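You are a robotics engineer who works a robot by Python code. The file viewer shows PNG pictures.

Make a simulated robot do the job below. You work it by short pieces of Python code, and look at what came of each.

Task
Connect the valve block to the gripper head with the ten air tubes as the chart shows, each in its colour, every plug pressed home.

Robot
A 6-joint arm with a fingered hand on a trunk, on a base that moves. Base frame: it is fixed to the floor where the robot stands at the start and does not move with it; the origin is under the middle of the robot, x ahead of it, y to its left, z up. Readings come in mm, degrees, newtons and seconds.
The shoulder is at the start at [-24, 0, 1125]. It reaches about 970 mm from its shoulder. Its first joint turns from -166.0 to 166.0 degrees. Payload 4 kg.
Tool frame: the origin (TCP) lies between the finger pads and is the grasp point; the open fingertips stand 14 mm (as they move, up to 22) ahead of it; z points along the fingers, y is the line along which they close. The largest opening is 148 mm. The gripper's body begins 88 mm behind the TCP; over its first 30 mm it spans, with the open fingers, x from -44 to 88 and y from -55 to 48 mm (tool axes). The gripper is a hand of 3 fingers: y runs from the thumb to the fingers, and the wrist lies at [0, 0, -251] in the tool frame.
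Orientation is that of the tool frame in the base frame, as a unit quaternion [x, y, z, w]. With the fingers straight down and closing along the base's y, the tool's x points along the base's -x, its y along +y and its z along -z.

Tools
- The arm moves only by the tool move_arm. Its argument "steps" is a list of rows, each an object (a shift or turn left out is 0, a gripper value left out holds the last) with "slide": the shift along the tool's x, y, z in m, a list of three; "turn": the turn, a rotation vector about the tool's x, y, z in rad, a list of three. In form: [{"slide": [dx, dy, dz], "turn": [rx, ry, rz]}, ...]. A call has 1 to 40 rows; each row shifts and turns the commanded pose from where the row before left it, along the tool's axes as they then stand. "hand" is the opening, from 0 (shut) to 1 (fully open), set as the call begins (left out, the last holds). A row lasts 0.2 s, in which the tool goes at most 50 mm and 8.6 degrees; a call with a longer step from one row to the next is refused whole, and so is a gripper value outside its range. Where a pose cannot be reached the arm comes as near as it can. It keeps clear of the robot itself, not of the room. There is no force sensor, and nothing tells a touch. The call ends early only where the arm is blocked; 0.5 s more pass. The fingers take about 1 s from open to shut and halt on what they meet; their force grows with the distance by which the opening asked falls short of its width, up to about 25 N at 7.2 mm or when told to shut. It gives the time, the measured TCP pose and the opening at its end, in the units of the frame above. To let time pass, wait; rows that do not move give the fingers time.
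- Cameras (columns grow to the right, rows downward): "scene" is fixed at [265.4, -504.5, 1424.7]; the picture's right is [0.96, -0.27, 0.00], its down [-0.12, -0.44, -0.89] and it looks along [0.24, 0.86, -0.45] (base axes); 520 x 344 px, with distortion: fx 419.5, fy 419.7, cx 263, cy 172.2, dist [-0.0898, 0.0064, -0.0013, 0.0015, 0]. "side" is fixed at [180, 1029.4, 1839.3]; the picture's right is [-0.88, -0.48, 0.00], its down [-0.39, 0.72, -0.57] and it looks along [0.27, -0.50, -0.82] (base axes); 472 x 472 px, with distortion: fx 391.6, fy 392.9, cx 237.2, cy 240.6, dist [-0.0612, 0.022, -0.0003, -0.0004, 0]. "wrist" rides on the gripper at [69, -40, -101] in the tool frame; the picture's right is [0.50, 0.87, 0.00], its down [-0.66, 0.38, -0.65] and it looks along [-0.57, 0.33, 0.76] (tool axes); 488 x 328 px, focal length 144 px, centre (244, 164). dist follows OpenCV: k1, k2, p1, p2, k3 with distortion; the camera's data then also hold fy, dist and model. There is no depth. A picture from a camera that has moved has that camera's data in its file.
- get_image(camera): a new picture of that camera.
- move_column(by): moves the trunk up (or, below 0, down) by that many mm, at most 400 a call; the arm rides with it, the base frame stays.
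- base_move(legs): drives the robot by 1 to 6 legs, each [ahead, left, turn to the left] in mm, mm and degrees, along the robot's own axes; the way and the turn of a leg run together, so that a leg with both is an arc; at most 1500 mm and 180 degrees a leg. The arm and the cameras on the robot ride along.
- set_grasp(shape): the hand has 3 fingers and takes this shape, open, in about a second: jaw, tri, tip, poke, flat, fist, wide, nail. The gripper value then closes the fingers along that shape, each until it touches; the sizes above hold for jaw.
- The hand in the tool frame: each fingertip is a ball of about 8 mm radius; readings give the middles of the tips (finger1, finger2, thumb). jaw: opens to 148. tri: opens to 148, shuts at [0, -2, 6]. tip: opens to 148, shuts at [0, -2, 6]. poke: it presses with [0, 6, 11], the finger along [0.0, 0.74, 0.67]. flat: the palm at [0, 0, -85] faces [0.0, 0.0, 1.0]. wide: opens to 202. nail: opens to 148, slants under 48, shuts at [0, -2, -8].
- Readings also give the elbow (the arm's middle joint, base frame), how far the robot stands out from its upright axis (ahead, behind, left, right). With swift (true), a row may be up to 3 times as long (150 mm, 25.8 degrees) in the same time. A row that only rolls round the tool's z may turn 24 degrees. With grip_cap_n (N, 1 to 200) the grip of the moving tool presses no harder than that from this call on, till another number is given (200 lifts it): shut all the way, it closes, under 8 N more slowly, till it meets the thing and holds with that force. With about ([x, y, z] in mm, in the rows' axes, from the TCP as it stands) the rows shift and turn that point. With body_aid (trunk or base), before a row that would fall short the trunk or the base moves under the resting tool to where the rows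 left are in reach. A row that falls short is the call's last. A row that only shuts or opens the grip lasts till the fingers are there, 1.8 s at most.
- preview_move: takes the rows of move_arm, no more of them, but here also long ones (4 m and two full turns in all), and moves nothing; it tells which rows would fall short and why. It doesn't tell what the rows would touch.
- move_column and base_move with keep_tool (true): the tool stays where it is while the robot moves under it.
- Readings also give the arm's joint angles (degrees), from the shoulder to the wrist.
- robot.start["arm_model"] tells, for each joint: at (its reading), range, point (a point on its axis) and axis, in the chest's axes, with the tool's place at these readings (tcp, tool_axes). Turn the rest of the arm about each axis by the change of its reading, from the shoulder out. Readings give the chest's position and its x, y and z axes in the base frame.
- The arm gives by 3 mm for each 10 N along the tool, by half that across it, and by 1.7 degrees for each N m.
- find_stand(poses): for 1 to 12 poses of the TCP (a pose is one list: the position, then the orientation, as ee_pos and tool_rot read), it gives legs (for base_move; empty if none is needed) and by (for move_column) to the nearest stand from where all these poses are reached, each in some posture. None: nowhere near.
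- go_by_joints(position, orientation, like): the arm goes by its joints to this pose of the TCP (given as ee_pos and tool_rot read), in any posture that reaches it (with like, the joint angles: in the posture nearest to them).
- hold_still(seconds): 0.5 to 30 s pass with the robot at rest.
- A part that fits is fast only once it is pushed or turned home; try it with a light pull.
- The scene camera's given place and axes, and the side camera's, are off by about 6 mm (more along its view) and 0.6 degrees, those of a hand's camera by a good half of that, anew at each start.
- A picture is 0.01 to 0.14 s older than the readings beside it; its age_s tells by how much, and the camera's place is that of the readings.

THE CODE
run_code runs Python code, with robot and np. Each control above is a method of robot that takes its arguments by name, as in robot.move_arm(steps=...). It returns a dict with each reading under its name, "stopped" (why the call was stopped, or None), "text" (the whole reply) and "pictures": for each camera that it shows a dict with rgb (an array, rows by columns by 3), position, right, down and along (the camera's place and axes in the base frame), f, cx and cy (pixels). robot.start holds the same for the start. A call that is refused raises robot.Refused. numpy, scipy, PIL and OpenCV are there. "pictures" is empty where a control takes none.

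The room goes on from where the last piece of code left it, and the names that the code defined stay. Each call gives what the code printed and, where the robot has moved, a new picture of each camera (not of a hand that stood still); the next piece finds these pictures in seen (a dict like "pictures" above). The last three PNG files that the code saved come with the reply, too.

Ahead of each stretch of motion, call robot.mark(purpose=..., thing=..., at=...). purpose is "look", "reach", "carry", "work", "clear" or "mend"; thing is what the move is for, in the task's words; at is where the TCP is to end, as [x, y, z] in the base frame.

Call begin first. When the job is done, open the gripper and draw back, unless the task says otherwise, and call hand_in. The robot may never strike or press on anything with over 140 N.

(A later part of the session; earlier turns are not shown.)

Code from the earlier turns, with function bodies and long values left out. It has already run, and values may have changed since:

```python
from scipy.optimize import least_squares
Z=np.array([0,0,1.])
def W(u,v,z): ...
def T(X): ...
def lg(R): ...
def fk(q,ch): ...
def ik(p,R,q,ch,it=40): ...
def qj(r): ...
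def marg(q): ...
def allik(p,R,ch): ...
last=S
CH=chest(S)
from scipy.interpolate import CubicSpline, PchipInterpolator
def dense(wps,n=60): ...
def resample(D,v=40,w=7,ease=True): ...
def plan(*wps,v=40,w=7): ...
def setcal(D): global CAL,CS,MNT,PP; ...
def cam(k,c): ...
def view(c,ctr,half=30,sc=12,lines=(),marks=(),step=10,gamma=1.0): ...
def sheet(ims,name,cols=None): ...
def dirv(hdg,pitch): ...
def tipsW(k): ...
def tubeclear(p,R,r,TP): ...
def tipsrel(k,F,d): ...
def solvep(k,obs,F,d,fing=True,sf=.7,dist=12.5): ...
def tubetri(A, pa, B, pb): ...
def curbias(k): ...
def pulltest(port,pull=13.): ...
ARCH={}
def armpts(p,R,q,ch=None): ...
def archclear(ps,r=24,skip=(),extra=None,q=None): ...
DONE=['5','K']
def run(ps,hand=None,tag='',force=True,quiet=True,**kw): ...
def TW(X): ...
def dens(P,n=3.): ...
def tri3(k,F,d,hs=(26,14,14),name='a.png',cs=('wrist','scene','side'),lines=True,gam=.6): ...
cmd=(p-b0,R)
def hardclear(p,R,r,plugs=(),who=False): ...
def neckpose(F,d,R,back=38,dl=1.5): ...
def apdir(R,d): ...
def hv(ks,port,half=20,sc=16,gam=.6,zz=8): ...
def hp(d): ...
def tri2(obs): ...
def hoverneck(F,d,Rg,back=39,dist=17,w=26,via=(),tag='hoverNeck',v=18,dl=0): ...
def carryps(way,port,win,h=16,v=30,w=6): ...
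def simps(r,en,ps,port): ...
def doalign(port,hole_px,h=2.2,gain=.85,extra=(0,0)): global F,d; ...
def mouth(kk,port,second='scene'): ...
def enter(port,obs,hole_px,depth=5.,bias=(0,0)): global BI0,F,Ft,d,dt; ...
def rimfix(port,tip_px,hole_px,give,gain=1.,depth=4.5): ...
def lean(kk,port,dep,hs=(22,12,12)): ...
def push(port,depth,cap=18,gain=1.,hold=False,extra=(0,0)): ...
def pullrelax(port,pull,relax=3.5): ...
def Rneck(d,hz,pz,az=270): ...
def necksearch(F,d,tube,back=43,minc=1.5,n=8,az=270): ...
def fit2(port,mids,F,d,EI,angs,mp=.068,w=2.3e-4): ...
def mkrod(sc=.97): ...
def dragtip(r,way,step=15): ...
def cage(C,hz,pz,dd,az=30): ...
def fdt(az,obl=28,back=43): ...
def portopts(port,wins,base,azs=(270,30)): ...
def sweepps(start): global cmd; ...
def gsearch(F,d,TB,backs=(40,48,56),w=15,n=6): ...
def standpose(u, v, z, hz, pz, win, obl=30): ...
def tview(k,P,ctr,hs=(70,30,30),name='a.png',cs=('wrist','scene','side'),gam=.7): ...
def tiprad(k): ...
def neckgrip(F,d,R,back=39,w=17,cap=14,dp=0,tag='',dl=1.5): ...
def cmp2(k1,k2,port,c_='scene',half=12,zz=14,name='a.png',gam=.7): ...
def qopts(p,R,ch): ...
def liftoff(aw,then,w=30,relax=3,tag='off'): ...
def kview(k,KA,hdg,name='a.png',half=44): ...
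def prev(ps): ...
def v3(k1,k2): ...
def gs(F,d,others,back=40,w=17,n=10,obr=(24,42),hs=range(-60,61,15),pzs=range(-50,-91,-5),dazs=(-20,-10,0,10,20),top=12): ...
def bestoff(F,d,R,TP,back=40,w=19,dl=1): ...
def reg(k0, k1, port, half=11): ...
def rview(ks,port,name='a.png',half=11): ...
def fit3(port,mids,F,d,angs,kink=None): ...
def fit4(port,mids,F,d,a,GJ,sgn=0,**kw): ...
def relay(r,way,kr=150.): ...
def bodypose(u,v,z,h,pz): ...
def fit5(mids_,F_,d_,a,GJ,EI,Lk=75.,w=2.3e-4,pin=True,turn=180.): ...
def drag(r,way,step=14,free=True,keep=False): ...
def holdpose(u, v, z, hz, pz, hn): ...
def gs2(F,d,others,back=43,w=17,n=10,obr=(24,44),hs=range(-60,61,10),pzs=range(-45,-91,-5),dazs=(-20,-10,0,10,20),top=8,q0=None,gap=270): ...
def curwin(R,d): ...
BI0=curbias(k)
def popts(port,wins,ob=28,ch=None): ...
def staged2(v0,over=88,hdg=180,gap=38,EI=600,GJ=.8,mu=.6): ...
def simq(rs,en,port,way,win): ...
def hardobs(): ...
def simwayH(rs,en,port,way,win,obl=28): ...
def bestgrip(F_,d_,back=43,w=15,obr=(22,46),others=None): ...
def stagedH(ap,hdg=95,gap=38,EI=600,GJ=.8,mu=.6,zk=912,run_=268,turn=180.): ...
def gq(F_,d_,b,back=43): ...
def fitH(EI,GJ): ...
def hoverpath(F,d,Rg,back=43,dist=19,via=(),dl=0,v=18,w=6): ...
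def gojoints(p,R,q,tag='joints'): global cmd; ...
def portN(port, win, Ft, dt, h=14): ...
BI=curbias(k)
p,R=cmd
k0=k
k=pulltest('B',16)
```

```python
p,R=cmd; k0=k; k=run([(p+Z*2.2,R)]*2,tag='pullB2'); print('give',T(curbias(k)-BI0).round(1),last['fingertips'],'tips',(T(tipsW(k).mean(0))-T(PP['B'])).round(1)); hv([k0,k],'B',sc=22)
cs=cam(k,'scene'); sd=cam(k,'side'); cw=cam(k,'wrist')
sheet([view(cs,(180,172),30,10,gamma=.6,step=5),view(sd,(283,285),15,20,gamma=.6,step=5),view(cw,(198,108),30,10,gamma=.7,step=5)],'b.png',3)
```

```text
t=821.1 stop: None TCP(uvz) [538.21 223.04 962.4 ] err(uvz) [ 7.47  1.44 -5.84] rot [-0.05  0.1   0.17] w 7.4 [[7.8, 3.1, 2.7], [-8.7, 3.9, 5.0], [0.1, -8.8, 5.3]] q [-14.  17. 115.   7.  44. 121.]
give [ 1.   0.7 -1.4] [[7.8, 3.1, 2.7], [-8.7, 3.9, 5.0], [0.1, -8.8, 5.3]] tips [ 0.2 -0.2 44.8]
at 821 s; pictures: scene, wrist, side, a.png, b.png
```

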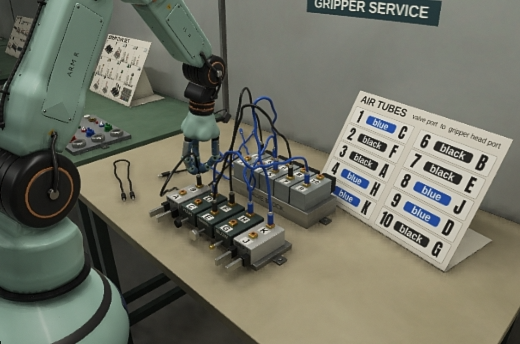

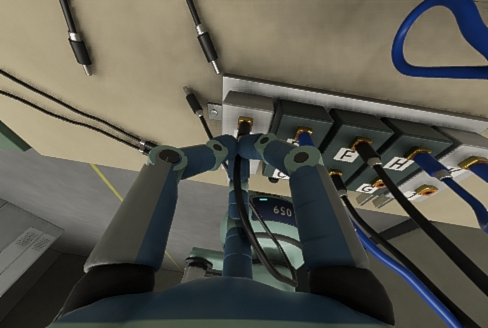

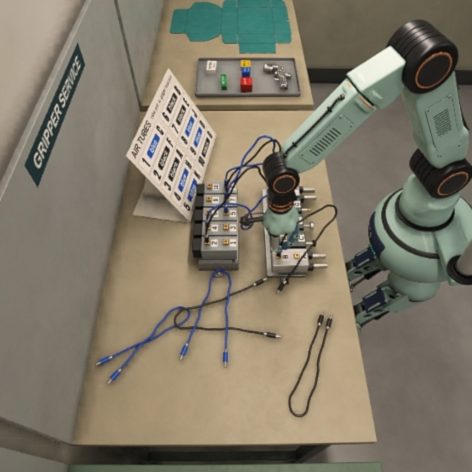

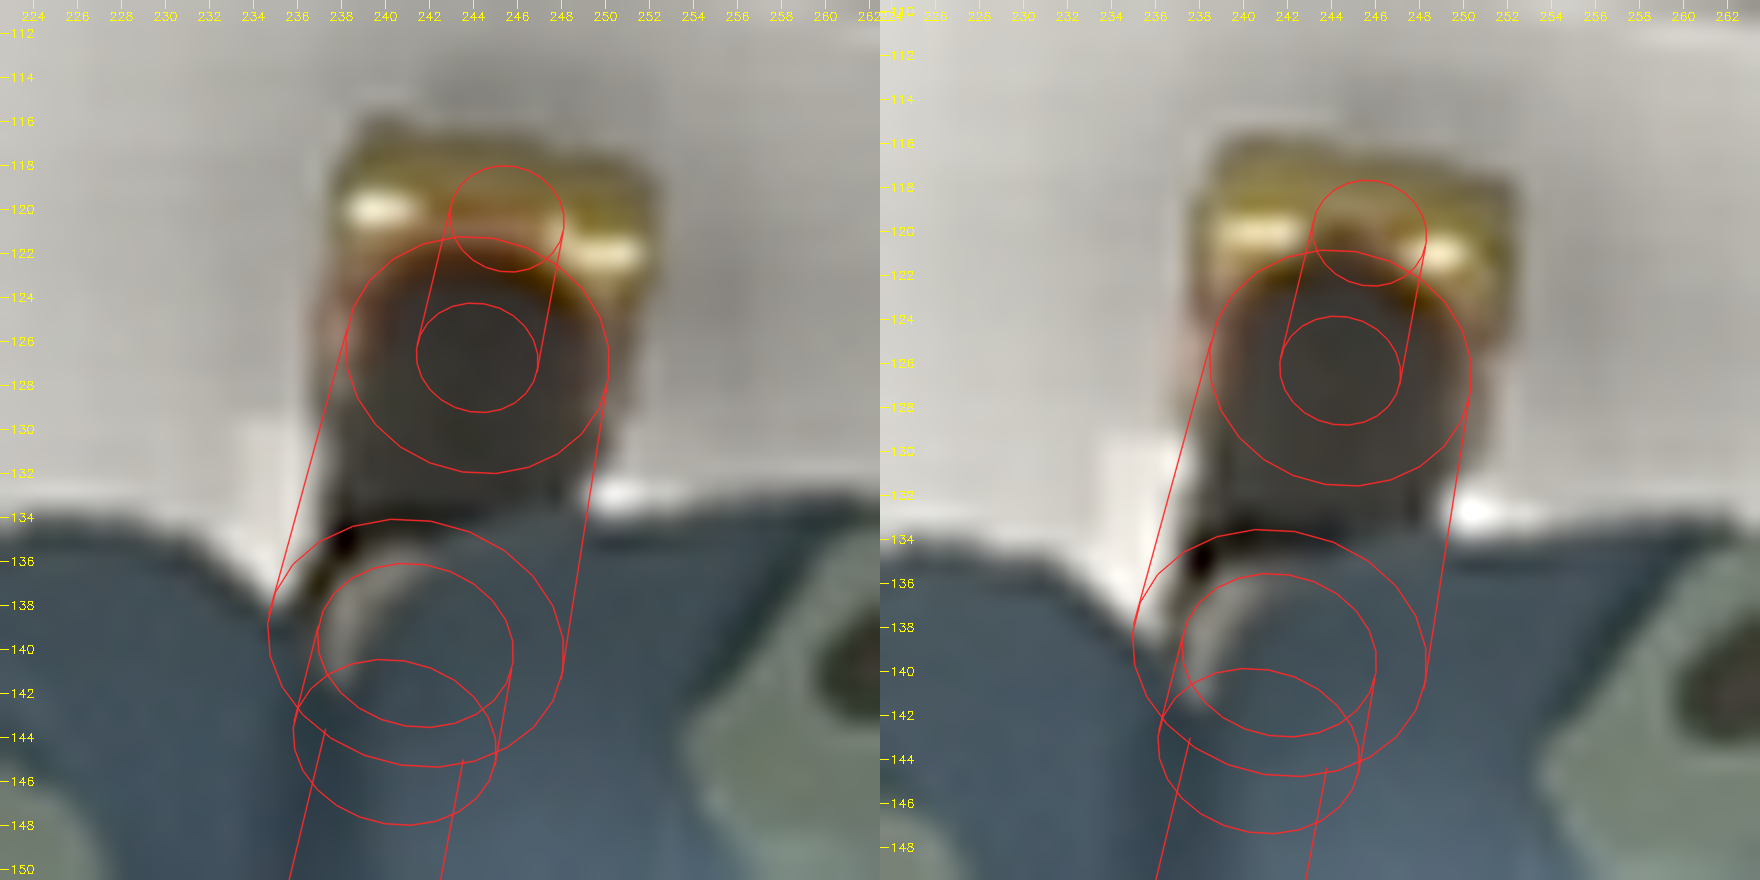

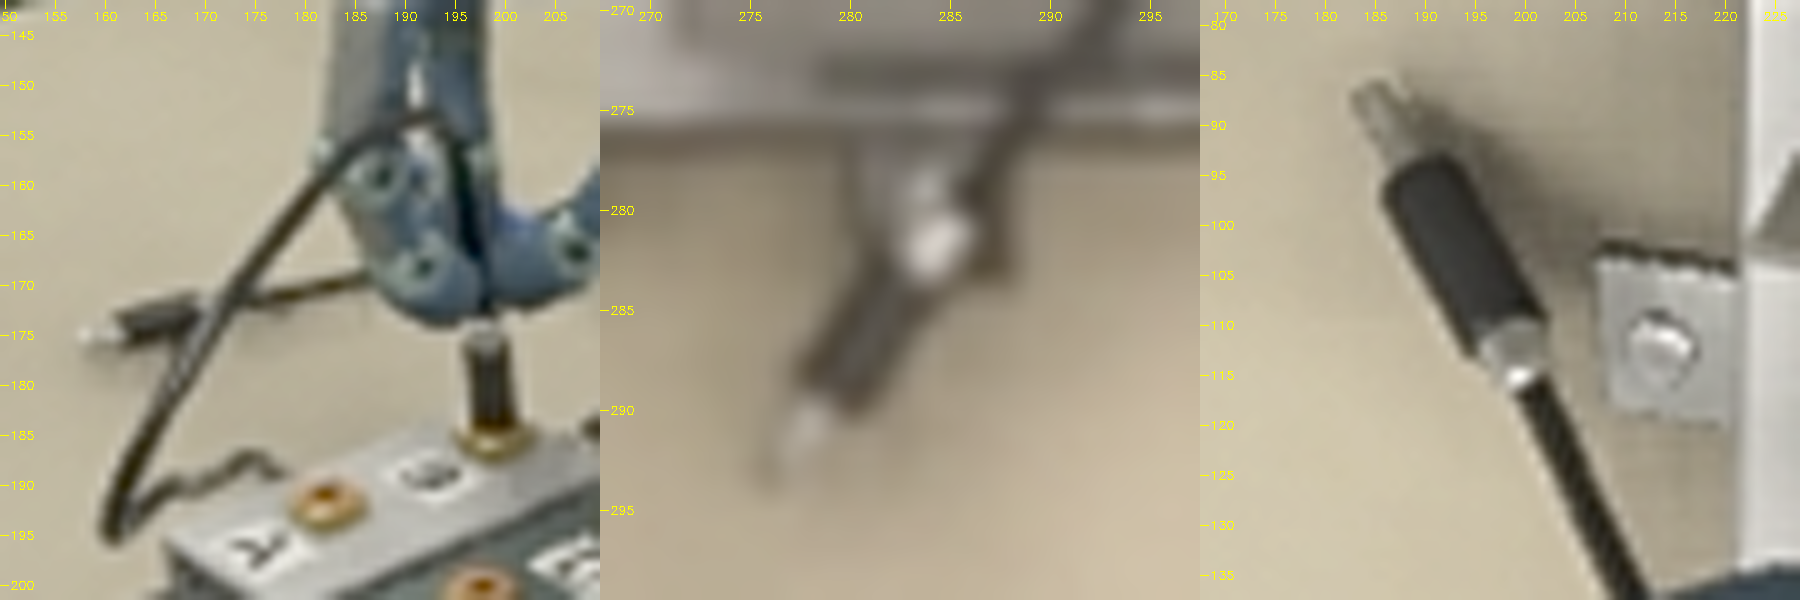

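```python
DONE.append('B')
p,R=cmd; pe=p+W(18,62,45)
robot.mark(purpose='clear',thing='plug in port B',at=[float(x) for x in pe+BI])
ps=[(p-Z*2,R)]*2+resample(dense([(p-Z*2,R),(p+W(2,4,14),R),(p+W(10,26,32),R),(pe,R)]),20,6)
k=run(ps,hand=30/148,tag='offB')
cs=cam(k,'scene'); sd=cam(k,'side'); cw=cam(k,'wrist')
sheet([view(cs,(180,172),40,8,gamma=.6,step=5),view(sd,(300,250),50,6,gamma=.6,step=10),view(cw,(244,150),80,4,gamma=.7,step=10)],'b.png',3)
```

```text
t=823.2 stop: None TCP(uvz) [ 556.6   286.68 1008.5 ] err(uvz) [ 7.86  3.08 -4.74] rot [-0.1  -0.01  0.17] w 29.8 [[19.8, 12.4, 6.0], [-20.1, 12.1, 6.1], [-0.5, -23.3, 6.2]] q [-21.  18. 105.   5.  52. 130.]
at 823 s; pictures: scene, wrist, side, b.png
```

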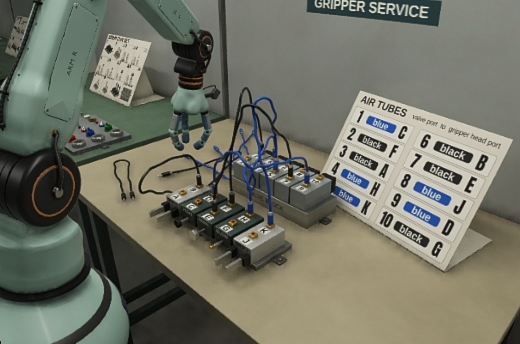

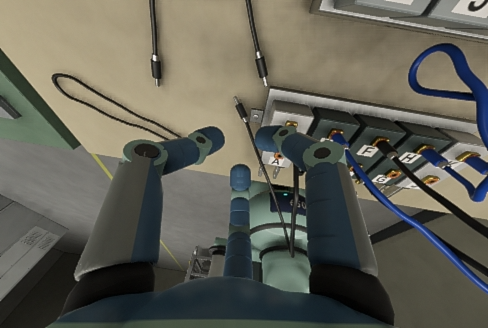

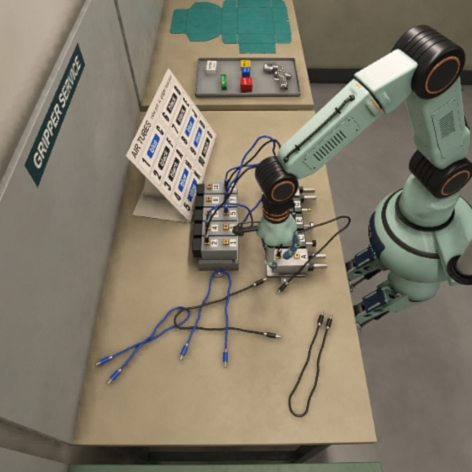

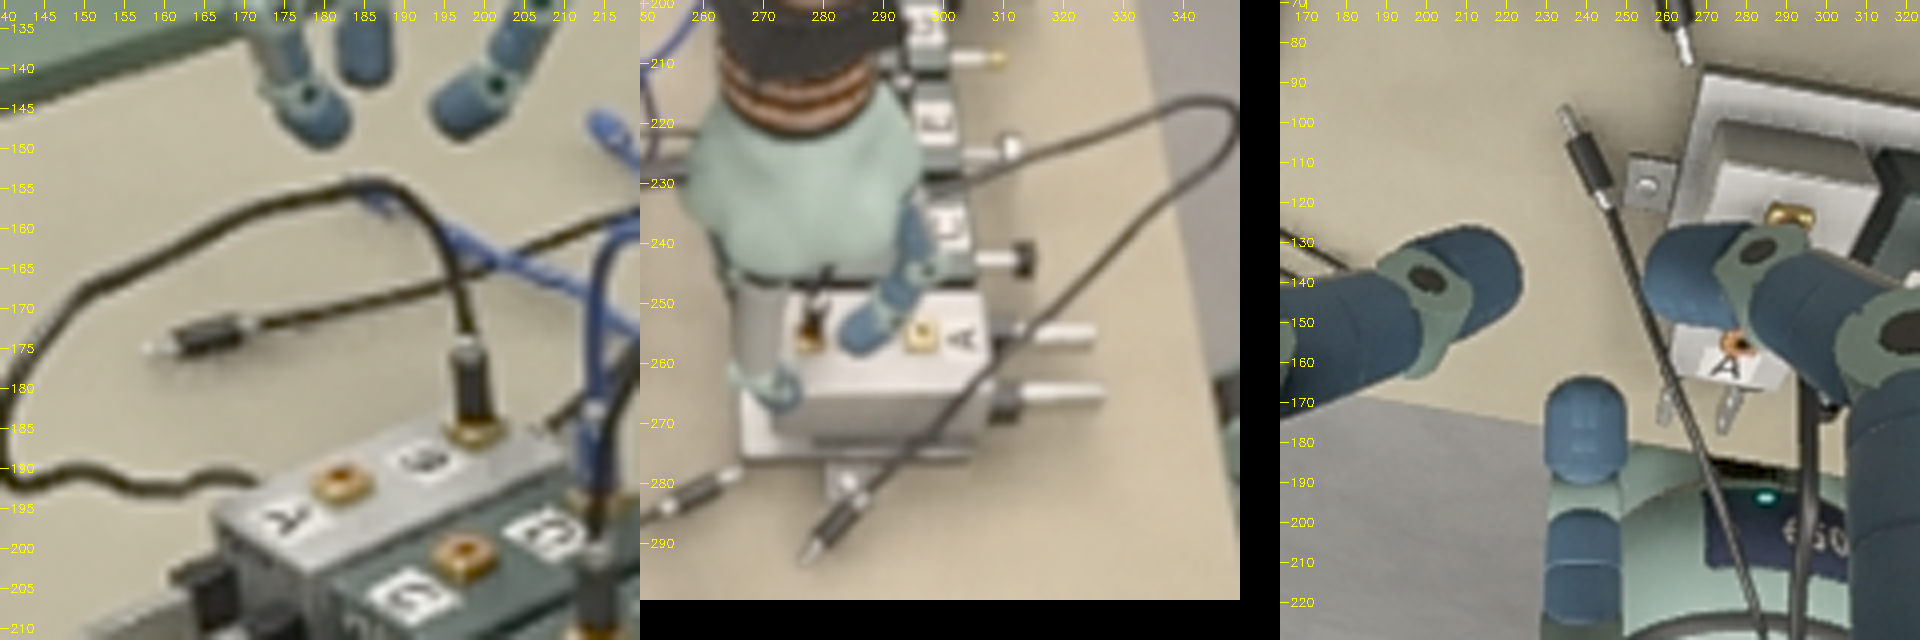

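```python
BI=curbias(k)
F,d=solvep(k,[('wrist','tip',(234.2,96.6)),('wrist','front',(237.3,104.2)),('wrist','rear',(243.6,117.0)),('side','tip',(276.6,293.0)),('side','front',(279.6,289.6)),('side','rear',(285.0,283.6))],W(540,305,858),dirv(45,-20),fing=False); print(T(F),hp(d),T(F+14*d))
leg=tubetri(sd,[(292,276),(299,269),(306,262),(313,255),(321,247),(330,238),(340,230),(348,221)],cs,[(180,195),(172,192),(166,190.5),(160,193),(155,192),(149,190.5),(142,191),(140,185),(142,177),(150,168),(160,163)])
tri3(k,F,d,hs=(20,14,14))
```

```text
res [ 0.  -0.   0.7  0.3  0.   1.5 -0.9  1.7 -0.8  0.9 -1.  -0.5]
[535.9  306.64 860.83] (43, -35) [544.33 314.41 852.79]
(292, 276) [499. 273. 881.] 0.2
(299, 269) [480. 260. 897.] 0.1
(306, 262) [462. 247. 913.] 0.1
(313, 255) [442. 233. 926.] 0.2
(321, 247) [419. 214. 938.] 0.1
(330, 238) [396. 198. 957.] 0.1
(340, 230) [370. 184. 976.] 0.2
(348, 221) [ 351.  172. 1000.] 0.0
wrist {'tip': (234.2, 96.6), 'front': (237.7, 104.3), 'rear': (243.6, 117.8), 'end': (245.3, 121.6)}
scene {'tip': (182.8, 191.4), 'front': (181.6, 190.9), 'rear': (179.5, 190.0), 'end': (178.9, 189.8)}
side {'tip': (276.2, 293.9), 'front': (279.2, 290.0), 'rear': (284.5, 283.4), 'end': (286.1, 281.4)}
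at 823 s; pictures: a.png
```

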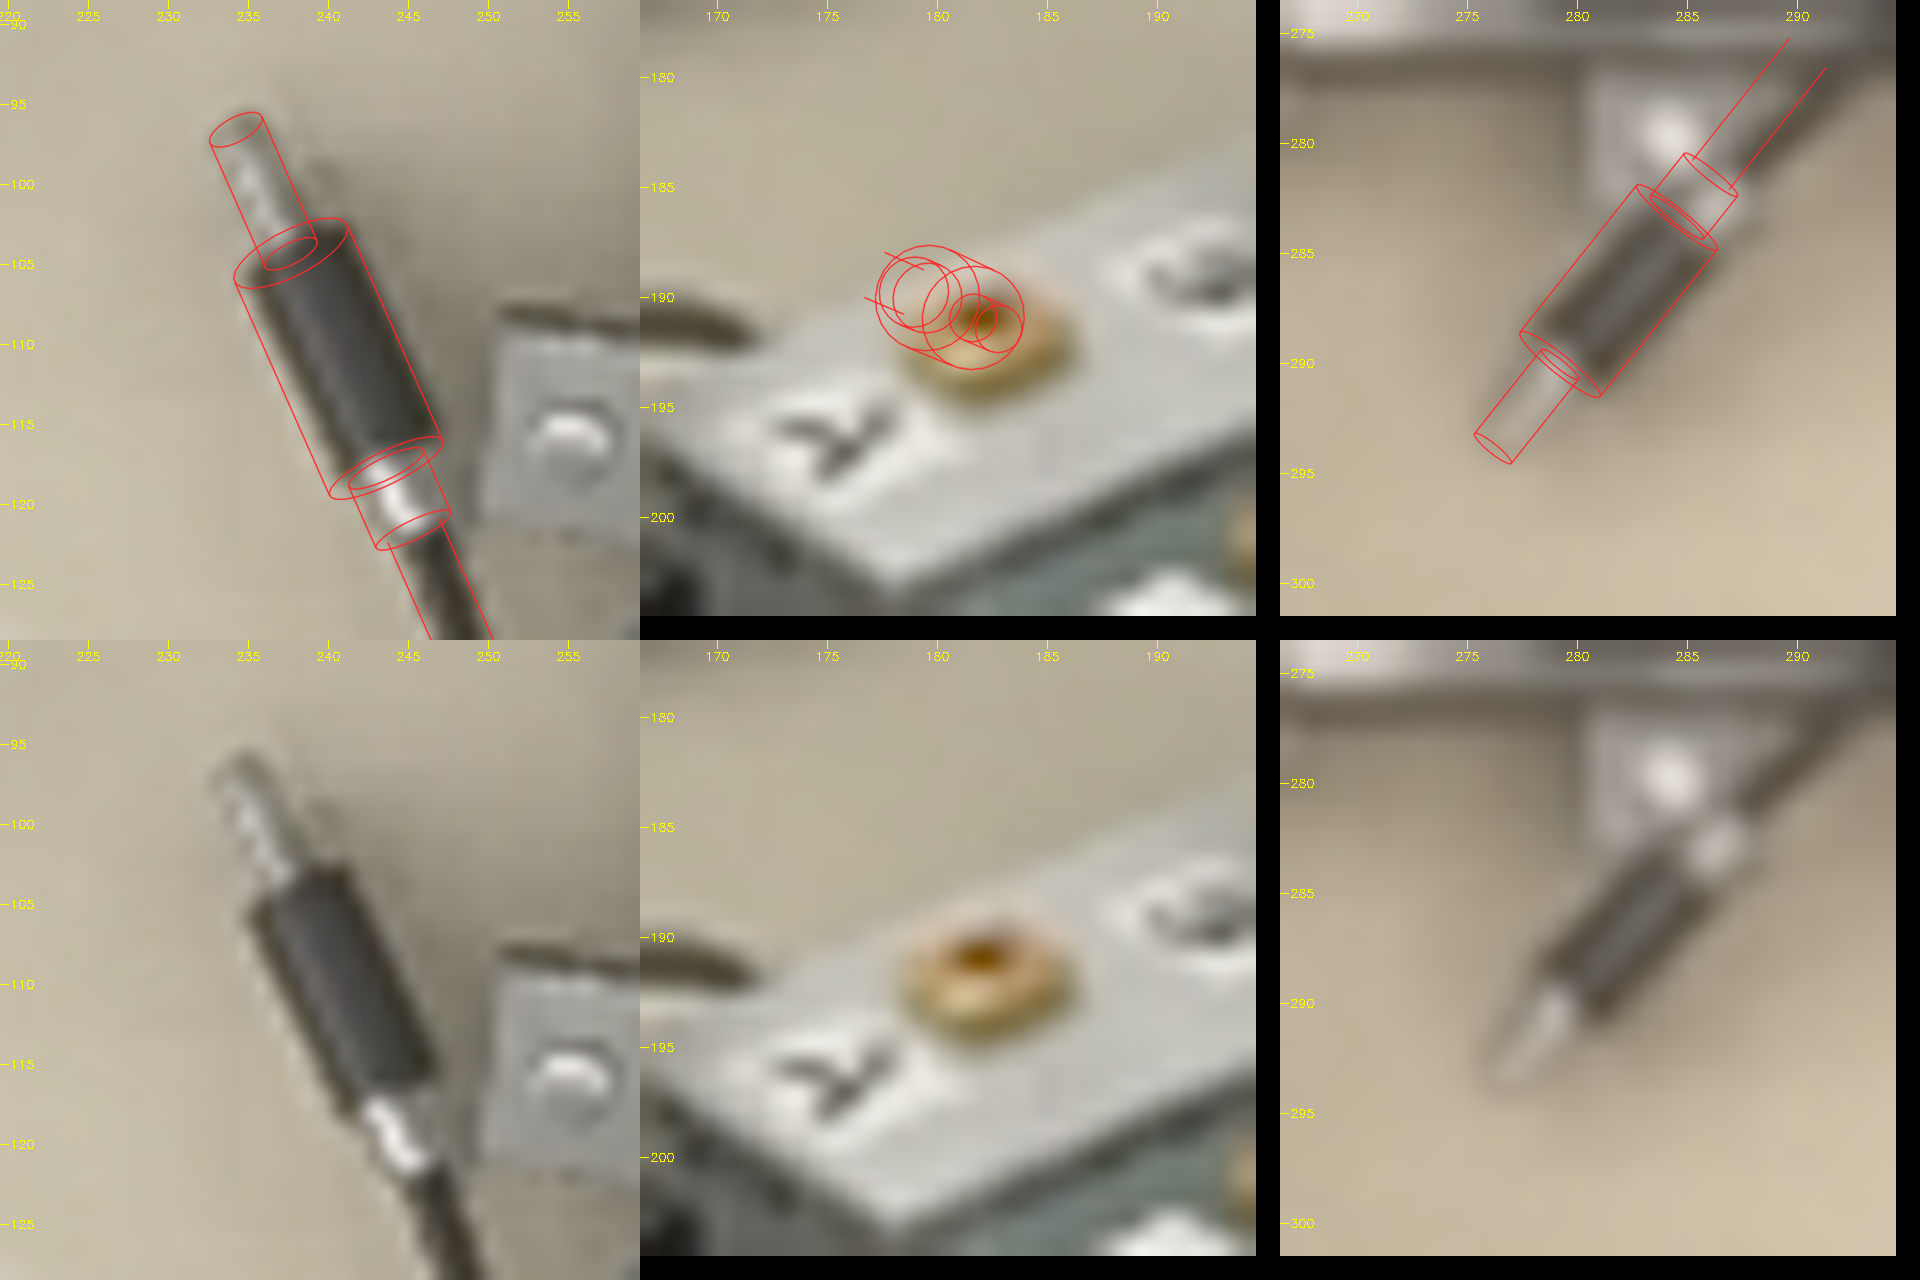

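```python
F,d=solvep(k,[('wrist','tip',(234.2,96.8)),('wrist','front',(237.9,104.2)),('wrist','rear',(243.6,117.3)),('side','tip',(276.6,293.3),.6),('side','front',(279.6,289.8),.6),('side','rear',(285.2,283.8),.6)],F,d,fing=False); print(T(F),hp(d),T(F+14*d))
tp=cw.onz(np.array((234.2,96.8)),853.0); rr=[cw.onz(np.array((245.3,121.6)),z) for z in (868,871,874,877)]
for r_ in rr: print(T(r_).round(1),np.linalg.norm(r_-tp).round(1),hp((tp-r_)/np.linalg.norm(tp-r_)),sd.proj(r_).round(1))
d=(tp-rr[2])/np.linalg.norm(tp-rr[2]); F=tp-14*d
other=TW(dens(np.array([[538,224,945],[530,222,990],[505,215,1020],[460,200,1030],[400,185,1025],[351,172,1000]]),5))
gs2(F,d,other,back=42,w=17,obr=(24,42),n=14,pzs=range(-55,-91,-4))
```

```text
res [ 0.4 -0.3 -0.2  0.4  0.2  0.9 -0.5  1.2 -0.4  0.7 -0.8 -0.4]
[535.32 306.5  859.54] (42, -35) [543.83 314.27 851.58]
[511.1 289.6 868. ] 43.8 (37, -20) [287.8 283.4]
[512.8 289.5 871. ] 43.8 (38, -24) [287.3 282.8]
[514.4 289.4 874. ] 44.1 (40, -28) [286.8 282.3]
[516.1 289.3 877. ] 44.6 (42, -33) [286.3 281.8]
   (np.float64(-0.5), 2.5, 22.8, 41, 0, -59, 290, ('head', 'f0.7')) True [ -37.   22.  142. -125.   28.  260.] [80]
   (np.float64(-0.5), 2.3, 26.0, 39, 0, -55, 290, ('head', 'f1.12')) True [ -39.   23.  144. -130.   34.  262.] [83]
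   (np.float64(-1.8), 0.0, 25.5, 39, 0, -55, 280, ('head', 'f0.7')) True [ -39.   23.  144. -130.   34.  272.] [79]
   (np.float64(-1.9), 0.1, 21.4, 34, 10, -55, 290, ('head', 'f0.7')) True [ -35.   23.  147. -147.   33.  278.] [76]
   (np.float64(-4.0), -2.0, 23.2, 41, 0, -59, 280, ('head', 'f0.7')) True [ -37.   22.  142. -125.   28.  270.] [76]
   (np.float64(-4.1), -1.7, 19.2, 37, 10, -59, 290, ('head', 'f0.7')) True [ -34.   21.  144. -143.   26.  276.] [74]
   (np.float64(-5.1), -4.3, 28.0, 39, 0, -55, 270, ('head', 'f0.7')) True [ -39.   23.  144. -130.   34.  282.] [76]
   (np.float64(-5.5), -4.5, 22.8, 34, 10, -55, 280, ('head', 'f0.7')) True [ -35.   23.  147. -147.   33.  288.] [72]
   (np.float64(-5.9), -3.1, 17.5, 40, 10, -63, 290, ('head', 'f0.7')) True [ -33.   20.  142. -135.   19.  271.] [72]
   (np.float64(-6.8), -5.8, 26.7, 41, 0, -59, 270, ('head', 'f0.7')) True [ -37.   22.  142. -125.   28.  280.] [73]
   (np.float64(-7.2), -5.8, 21.6, 37, 10, -59, 280, ('head', 'f0.7')) True [ -34.   21.  144. -143.   26.  286.] [70]
   (-7.3, -5.3, 18.7, 30, 20, -55, 290, ('head', 'f0.8')) True [-30.  22. 148.  16. -32. 115.] [69]
   (np.float64(-7.9), -7.9, 27.2, 34, 10, -55, 270, ('head', 'f0.7')) True [ -35.   23.  147. -147.   33.  298.] [70]
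   (np.float64(-8.4), -6.6, 20.5, 40, 10, -63, 280, ('head', 'f0.7')) True [ -33.   20.  142. -135.   19.  281.] [69]
at 823 s; pictures: none, as the robot has not moved
```

```python
def gs3(F,d,others,back=42,w=15,obr=(20,48),hs=range(-90,91,10),pzs=range(-50,-91,-5),azs=(250,260,270,280,290),n=14,top=7,pos=True,arch=True):
    h_,p_=hp(d); res=[]
    for dh_ in hs:
        for pz in pzs:
            if pz==-90 and dh_!=0: continue
            for az in azs:
                R=Rneck(d,h_+dh_,pz,az); ob=np.degrees(np.arccos(d@R[:,2]))
                if not obr[0]<=ob<=obr[1]: continue
                p,_=neckpose(F,d,R,back=back,dl=0); c=hardclear(p,R,8+w/2,DONE,True); t=float(tubeclear(p,R,8+w/2,others)); da=abs((az-270+60)%120-60)
                res.append((round(float(min(c[0],t,top)-da*.08-max(0,ob-34)*.15),1),c[0],round(t,1),round(ob),(h_+dh_)%360,pz,az,c[1:]))
    res.sort(reverse=True)
    for x in res[:n]:
        R=Rneck(d,*x[4:7]); p,_=neckpose(F,d,R,back=back,dl=0); qs=allik(p,R,CH); print('  ',x,[q.round().astype(int).tolist() for q in qs if marg(q).min()>0],archclear([(p,R)],16,q=qs[0]) if qs and arch else '')
gs3(F,d,other,obr=(20,52)); print(); gs3(F,d,other,azs=(10,20,30,40,50),n=6); print(); gs3(F,d,other,azs=(130,140,150,160,170),n=6)
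```

```text
(4.4, 6.6, 34.0, 43, 350, -50, 280, ('rail', 'f1.7')) [[-44, 28, 141, 62, -42, 80], [-44, 28, 141, -118, 42, -100]] [89]
   (3.8, 9.0, 38.1, 50, 340, -50, 280, ('rail', 'f1.6')) [[-47, 29, 137, -103, 43, -113], [-47, 29, 137, 77, -43, 67]] [95]
   (3.8, 7.1, 32.8, 50, 340, -55, 280, ('head', 'f0.6')) [[-44, 27, 136, -99, 37, -115], [-44, 27, 136, 81, -37, 65]] [89]
   (3.6, 6.0, 37.7, 50, 340, -50, 270, ('head', 'f0.6')) [[-47, 29, 137, -103, 43, -103], [-47, 29, 137, 77, -43, 77]] [91]
   (3.0, 8.1, 35.0, 50, 340, -55, 290, ('rail', 'f1.5')) [[-44, 27, 136, -99, 37, -125], [-44, 27, 136, 81, -37, 55]] [94]
   (2.9, 8.4, 29.5, 51, 340, -60, 290, ('head', 'f0.6')) [[-41, 25, 134, -93, 31, -130], [-41, 25, 134, 87, -31, 50]] [89]
   (2.3, 5.7, 26.0, 46, 350, -60, 290, ('head', 'f0.7')) [[-39, 24, 138, -108, 28, -117], [-39, 24, 138, 72, -28, 63]] [85]
   (2.1, 5.3, 31.0, 44, 350, -55, 290, ('head', 'f1.12')) [[-42, 26, 140, -114, 35, -112], [-42, 26, 140, 66, -35, 68]] [89]
   (2.0, 6.0, 41.0, 50, 340, -50, 290, ('rail', 'f1.6')) [[-47, 29, 137, -103, 43, -123], [-47, 29, 137, 77, -43, 57]] [100]
   (2.0, 3.3, 29.4, 37, 0, -50, 280, ('head', 'f0.7')) [[-40, 27, 145, 46, -42, 92], [-40, 27, 145, -134, 42, -88]] [83]
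   (1.8, 4.2, 29.4, 44, 350, -55, 280, ('head', 'f0.7')) [[-42, 26, 140, -114, 35, -102], [-42, 26, 140, 66, -35, 78]] [84]
   (1.4, 2.8, 34.1, 43, 350, -50, 270, ('head', 'f0.7')) [[-44, 28, 141, 62, -42, 90], [-44, 28, 141, -118, 42, -90]] [85]
   (1.1, 5.4, 24.6, 52, 340, -65, 290, ('head', 'f0.7')) [[-39, 24, 133, -84, 26, -138], [-39, 24, 133, 96, -26, 42]] [84]
   (1.1, 4.4, 28.1, 51, 340, -60, 280, ('head', 'f0.7')) [[-41, 25, 134, -93, 31, -120], [-41, 25, 134, 87, -31, 60]] [85]

   (4.4, 6.6, 34.0, 43, 350, -50, 40, ('rail', 'f2.7')) [[-44, 28, 141, -118, 42, 140], [-44, 28, 141, 62, -42, -40]] [89]
   (2.3, 5.7, 26.0, 46, 350, -60, 50, ('head', 'f1.7')) [[-39, 24, 138, -108, 28, 123], [-39, 24, 138, 72, -28, -57]] [85]
   (2.1, 5.3, 31.0, 44, 350, -55, 50, ('head', 'f2.12')) [[-42, 26, 140, -114, 35, 128], [-42, 26, 140, 66, -35, -52]] [89]
   (2.0, 3.3, 29.4, 37, 0, -50, 40, ('head', 'f1.7')) [[-40, 27, 145, -134, 42, 152], [-40, 27, 145, 46, -42, -28]] [83]
   (1.8, 4.2, 29.4, 44, 350, -55, 40, ('head', 'f1.7')) [[-42, 26, 140, -114, 35, 138], [-42, 26, 140, 66, -35, -42]] [84]
   (1.4, 2.8, 34.1, 43, 350, -50, 30, ('head', 'f1.7')) [[-44, 28, 141, -118, 42, 150], [-44, 28, 141, 62, -42, -30]] [85]

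   (4.4, 6.6, 34.0, 43, 350, -50, 160, ('rail', 'f0.7')) [[-44, 28, 141, -118, 42, 20], [-44, 28, 141, 62, -42, -160]] [89]
   (2.3, 5.7, 25.7, 46, 350, -60, 170, ('head', 'f2.7')) [[-39, 24, 138, -108, 28, 3]] [85]
   (2.1, 5.3, 27.1, 44, 350, -55, 170, ('head', 'f0.12')) [[-42, 26, 140, -114, 35, 8]] [89]
   (2.0, 3.3, 29.4, 37, 0, -50, 160, ('head', 'f2.7')) [[-40, 27, 145, -134, 42, 32], [-40, 27, 145, 46, -42, -148]] [83]
   (1.8, 4.2, 29.4, 44, 350, -55, 160, ('head', 'f2.7')) [[-42, 26, 140, -114, 35, 18], [-42, 26, 140, 66, -35, -162]] [84]
   (1.4, 2.8, 34.1, 43, 350, -50, 150, ('head', 'f2.7')) [[-44, 28, 141, -118, 42, 30], [-44, 28, 141, 62, -42, -150]] [85]
at 823 s; pictures: none, as the robot has not moved
```

```python
def jpath(qs,q0=None,v=32,w=6.5,mxq=14):
    # rows that follow a smooth path through joint way points; returned as commanded poses
    q0=qj(last) if q0 is None else q0; Q=np.array([q0]+list(qs),float); t=np.r_[0,np.cumsum(np.abs(np.diff(Q,axis=0)).max(1)+1e-3)]
    tt=np.linspace(0,t[-1],300); QQ=PchipInterpolator(t,Q)(tt) if len(Q)>2 else Q[0]+np.outer(tt/t[-1],Q[1]-Q[0])
    P=[fk(q,CH)[:2] for q in QQ]; b=fk(q0,CH)[0]-cmd[0]; Rb=cmd[1]@P[0][1].T
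    ds=[max(np.linalg.norm(P[i+1][0]-P[i][0])/v,np.degrees(np.linalg.norm(lg(P[i+1][1]@P[i][1].T)))/w,np.abs(QQ[i+1]-QQ[i]).max()/mxq) for i in range(len(P)-1)]
    s=np.r_[0,np.cumsum(ds)]; n=int(np.ceil(s[-1]))+1; u=np.linspace(0,1,n+1)[1:]; u=.75*u+.25*(3*u**2-2*u**3); idx=np.searchsorted(s,u*s[-1]).clip(0,len(P)-1)
    return [(P[i][0]-b,Rb@P[i][1]) for i in idx],QQ[idx]
def pathinfo(ps,Q,w=20,extra=None):
    print('rows',len(ps),'hard',[int(hardclear(p_+BI,R_,8+w/2,DONE)) for p_,R_ in ps])
    O=np.vstack(list(ARCH.values())+([extra] if extra is not None else [])); o=[]
    for (p_,R_),q in zip(ps,Q):
        A=armpts(p_+BI,R_,q); o.append(int(min(tubeclear(p_+BI,R_,8+w/2,O),(np.linalg.norm(A[:,None,:3]-O[None],axis=2).min(1)-A[:,3]-3).min())))
    print('tubes',o); print('tcp',[T(p_+BI).round().astype(int).tolist() for p_,R_ in ps[::2]])
Rg=Rneck(d,350,-51,280); pg,_=neckpose(F,d,Rg,back=42,dl=0); ad=apdir(Rg,d); print(hp(ad))
ph=pg+ad*24; qh=[q for q in allik(ph,Rg,CH) if q[4]<0][0]; ph2=pg+ad*55+Z*15; qh2,_=ik(ph2,Rg,qh,CH); print(qh.round(),qh2.round())
ps,Q=jpath([qh2,qh]); ps[-1]=(ph-BI,Rg)
allt=np.vstack([other,TW(dens(T(leg)[2:],5))]); pathinfo(ps,Q,22,allt); print(Q[:,3:].round().astype(int).tolist()); prev(ps)
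```

```text
(137, 56)
[-46.  24. 141.  69. -40.  75.] [-50.  17. 142.  81. -39.  63.]
rows 16 hard [79, 93, 110, 127, 125, 119, 108, 93, 81, 72, 66, 63, 64, 44, 29, 20]
tubes [64, 78, 93, 109, 123, 140, 150, 150, 142, 131, 111, 88, 63, 41, 28, 24]
tcp [[551, 311, 1005], [540, 359, 999], [526, 415, 994], [509, 458, 979], [496, 434, 954], [486, 384, 940], [479, 331, 939], [488, 298, 925]]
[[10, 49, 127], [14, 46, 123], [18, 42, 119], [24, 38, 114], [31, 32, 108], [40, 23, 99], [51, 12, 90], [60, 2, 82], [67, -7, 76], [72, -14, 71], [76, -21, 68], [78, -27, 66], [80, -33, 64], [81, -38, 63], [75, -39, 69], [69, -40, 75]]
preview: every row is in reach | fingertips at the last pose, as now bent (base frame): [[310.0, 490.0, 912.0], [280.0, 480.0, 887.0], [284.0, 518.0, 900.0]]
at 823 s; pictures: scene, wrist, side
```

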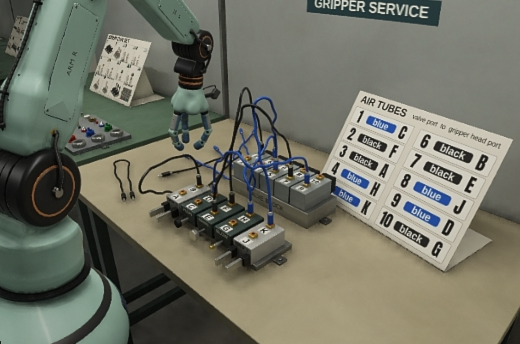

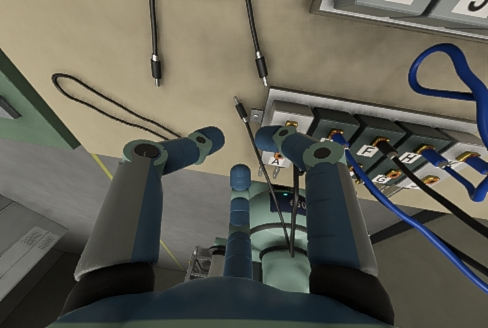

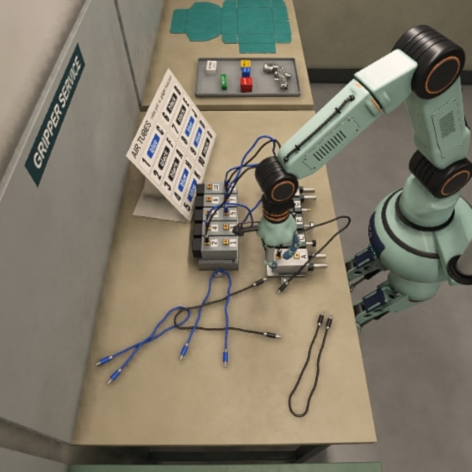

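```python
def singq(P,j4,j46,q):
    # joints with the wrist straight and the TCP at P
    def f(x): return fk(np.r_[x,j4,0,j46-j4],CH)[0]-P
    return np.r_[least_squares(f,q[:3]).x,j4,0,j46-j4]
def fixq(P,w3,q):
    return np.r_[least_squares(lambda x: fk(np.r_[x,w3],CH)[0]-P,q[:3]).x,w3]
q0=qj(last)
qa=fixq(W(530,312,995),[30,25,108],q0); qb=fixq(W(505,322,972),[55,0,86],q0); qc=fixq(W(486,318,945),[70,-24,73],q0)
print(qa.round(),qb.round(),qc.round())
ps,Q=jpath([qa,qb,qc,qh]); ps[-1]=(ph-BI,Rg)
pathinfo(ps,Q,22,allt); print(Q[:,2:].round().astype(int).tolist()); prev(ps)
```

```text
[-21.   9. 125.  30.  25. 108.] [-30.   8. 138.  55.   0.  86.] [-43.  13. 142.  70. -24.  73.]
rows 12 hard [68, 72, 72, 66, 61, 63, 66, 67, 59, 47, 33, 20]
tubes [50, 50, 47, 38, 33, 37, 43, 51, 53, 44, 32, 24]
tcp [[546, 296, 1006], [532, 312, 1001], [517, 318, 980], [499, 324, 965], [485, 320, 945], [491, 303, 920]]
[[110, 10, 47, 126], [115, 16, 41, 121], [120, 23, 33, 115], [126, 31, 24, 107], [133, 44, 12, 96], [137, 54, 1, 87], [140, 62, -8, 80], [141, 67, -16, 75], [142, 70, -23, 73], [142, 70, -29, 73], [142, 70, -35, 74], [141, 69, -40, 75]]
preview: every row is in reach | fingertips at the last pose, as now bent (base frame): [[310.0, 490.0, 912.0], [280.0, 481.0, 887.0], [284.0, 518.0, 900.0]]
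at 823 s; pictures: scene, wrist, side
```

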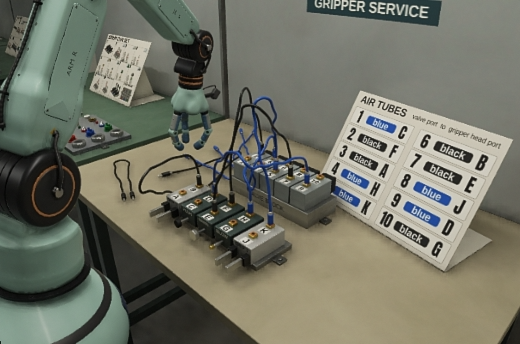

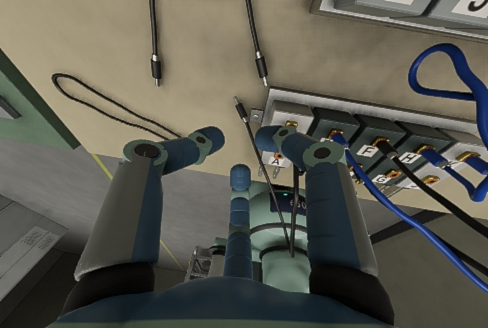

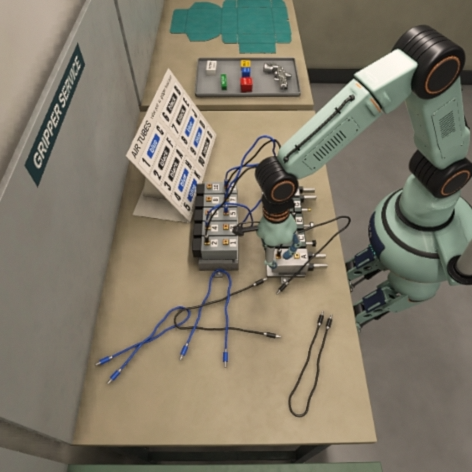

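```python
robot.mark(purpose='reach',thing='plug of the black tube for port 6',at=[float(x) for x in pg])
k=run(ps,hand=20/148,tag='hover6'); BI=curbias(k); print(T(BI)); tri3(k,F,d,hs=(36,20,20))
```

```text
t=826.0 stop: None TCP(uvz) [493.69 291.26 904.8 ] err(uvz) [ 8.33  0.92 -4.07] rot [ 0.12 -0.15  0.04] w 20.1 [[16.2, 8.6, 6.2], [-16.8, 8.7, 5.8], [0.1, -17.0, 6.7]] q [-46.  24. 142.  68. -40.  75.]
[ 7.5   0.55 -3.83]
wrist {'tip': (217.3, 105.3), 'front': (223.4, 114.3), 'rear': (234.5, 130.9), 'end': (237.9, 136.0)}
scene {'tip': (182.7, 191.4), 'front': (181.3, 191.5), 'rear': (178.9, 191.6), 'end': (178.1, 191.6)}
side {'tip': (276.3, 293.8), 'front': (279.6, 290.2), 'rear': (285.4, 283.8), 'end': (287.1, 282.0)}
at 826 s; pictures: scene, wrist, side, a.png
```

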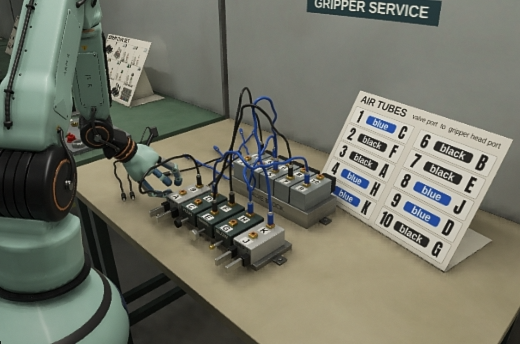

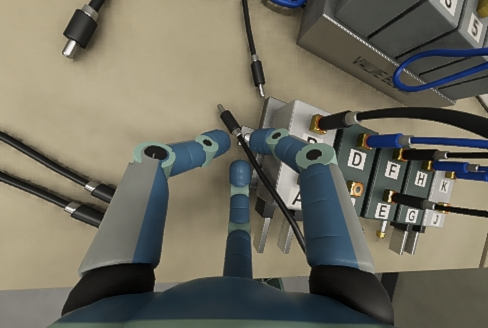

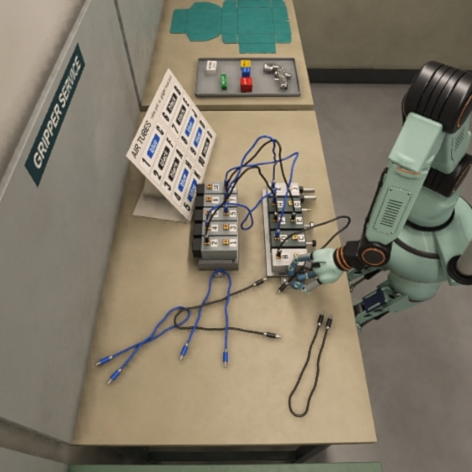

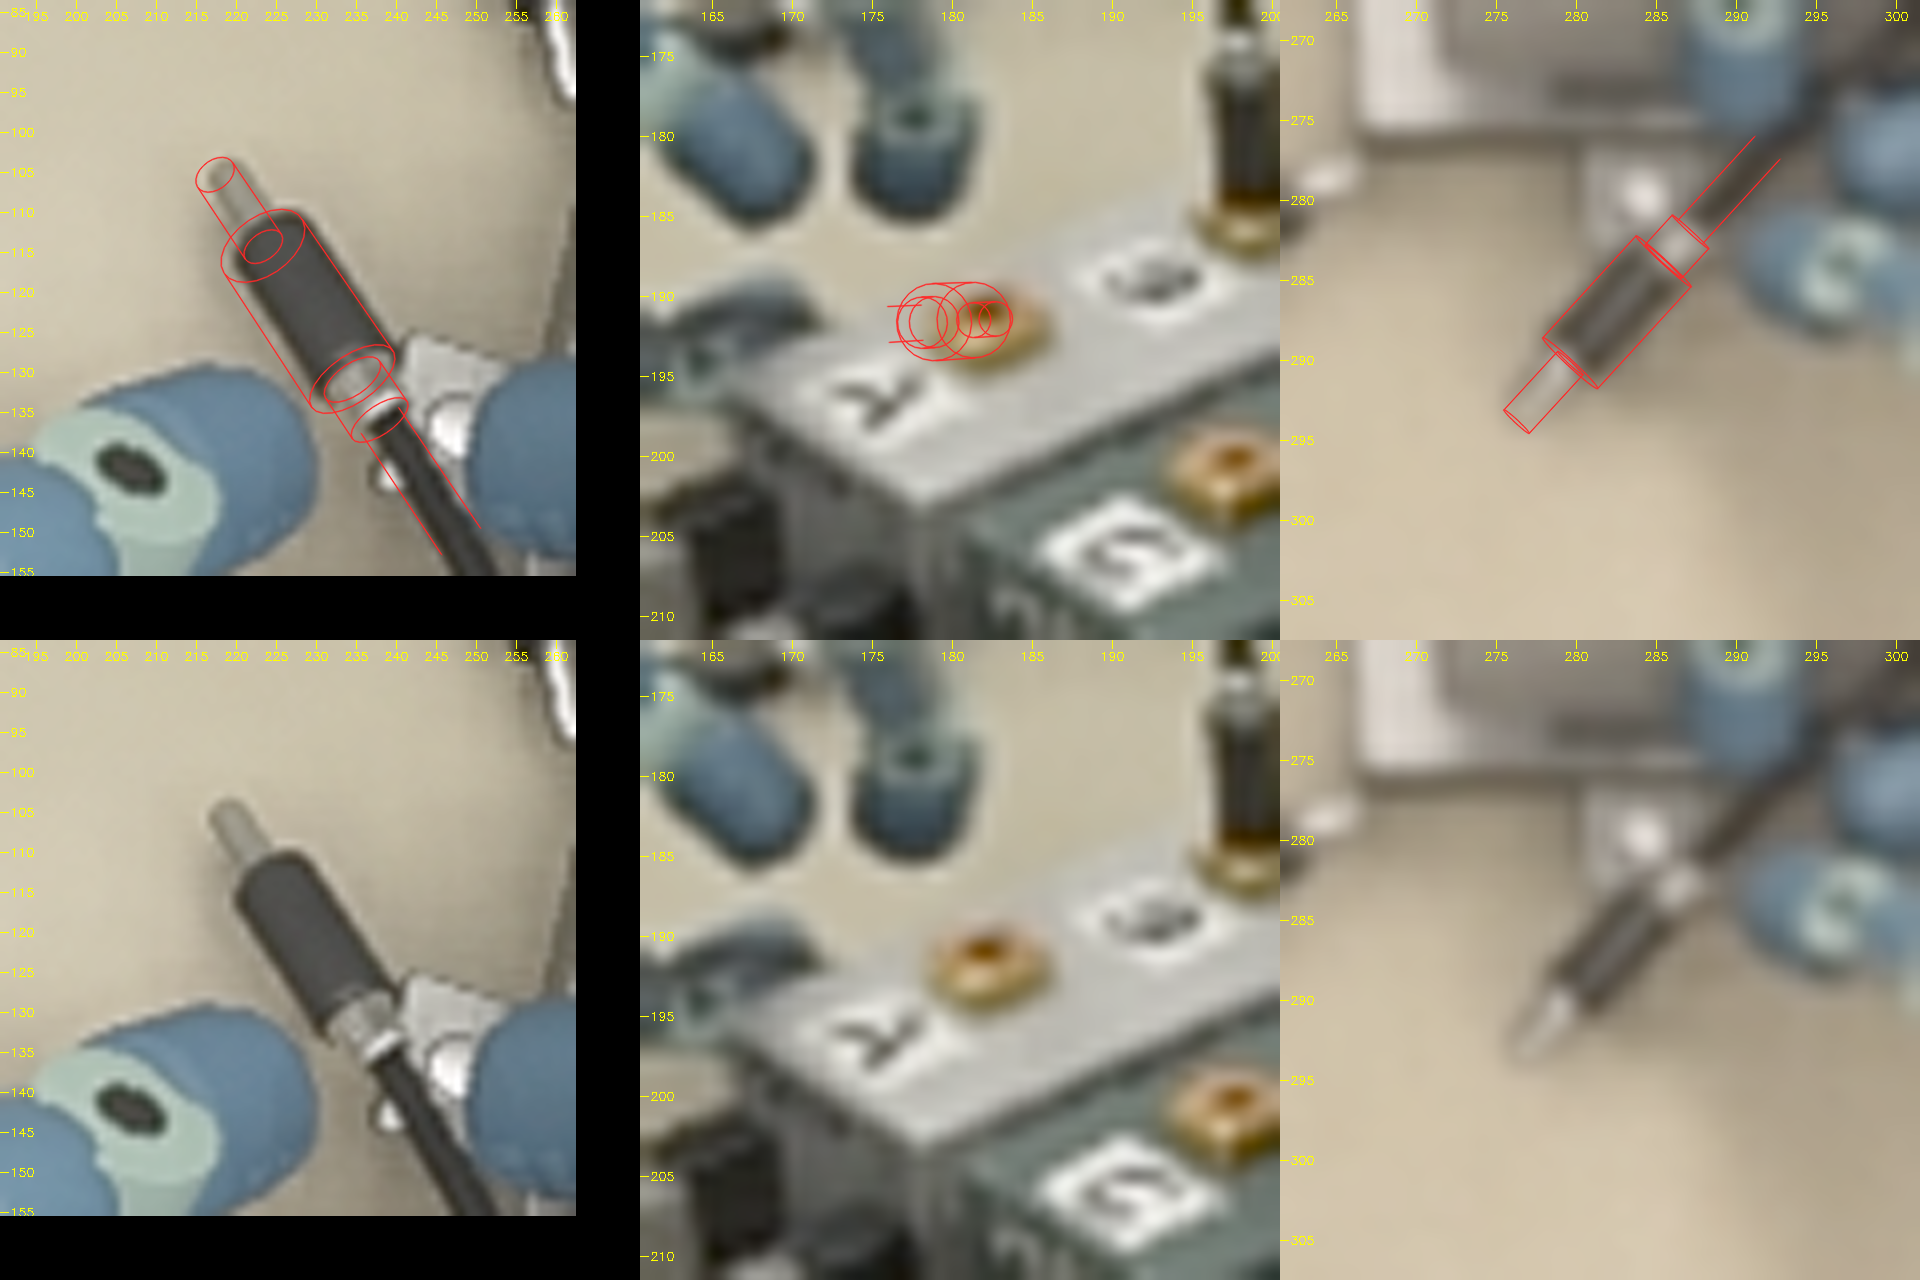

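```python
F=F+W(.3,-.3,.2); pg,_=neckpose(F,d,Rg,back=44,dl=.5); print(hardclear(pg,Rg,8+15/2,DONE,True))
k=run(plan((pg-BI,Rg),v=8),hand=15/148,tag='onto6'); tipsrel(k,F,d); print(last['fingertips'],T(curbias(k)-BI).round(1))
tri3(k,F,d,hs=(40,20,20),lines=False)
```

```text
(6.0, 'head', 'f0.6')
t=827.4 stop: None TCP(uvz) [502.15 283.64 884.4 ] err(uvz) [ 7.84  1.83 -5.  ] rot [ 0.22 -0.18  0.08] w 16.5 [[14.5, 8.7, 5.7], [-14.1, 7.7, 5.3], [0.5, -15.5, 6.2]] q [-44.  27. 141.  62. -40.  80.]
tips: dist to axis [15.8 14.7 11.5] along [-47.  -49.9 -31.9]
[[14.5, 8.7, 5.7], [-14.1, 7.7, 5.3], [0.5, -15.5, 6.2]] [ 0.4  0.5 -1. ]
wrist {'tip': (210.3, 105.6), 'front': (217.0, 116.0), 'rear': (229.8, 135.5), 'end': (233.7, 141.5)}
scene {'tip': (182.8, 191.3), 'front': (181.5, 191.4), 'rear': (179.0, 191.5), 'end': (178.3, 191.6)}
side {'tip': (276.1, 293.7), 'front': (279.5, 290.0), 'rear': (285.3, 283.7), 'end': (287.0, 281.8)}
at 828 s; pictures: scene, wrist, side, a.png
```

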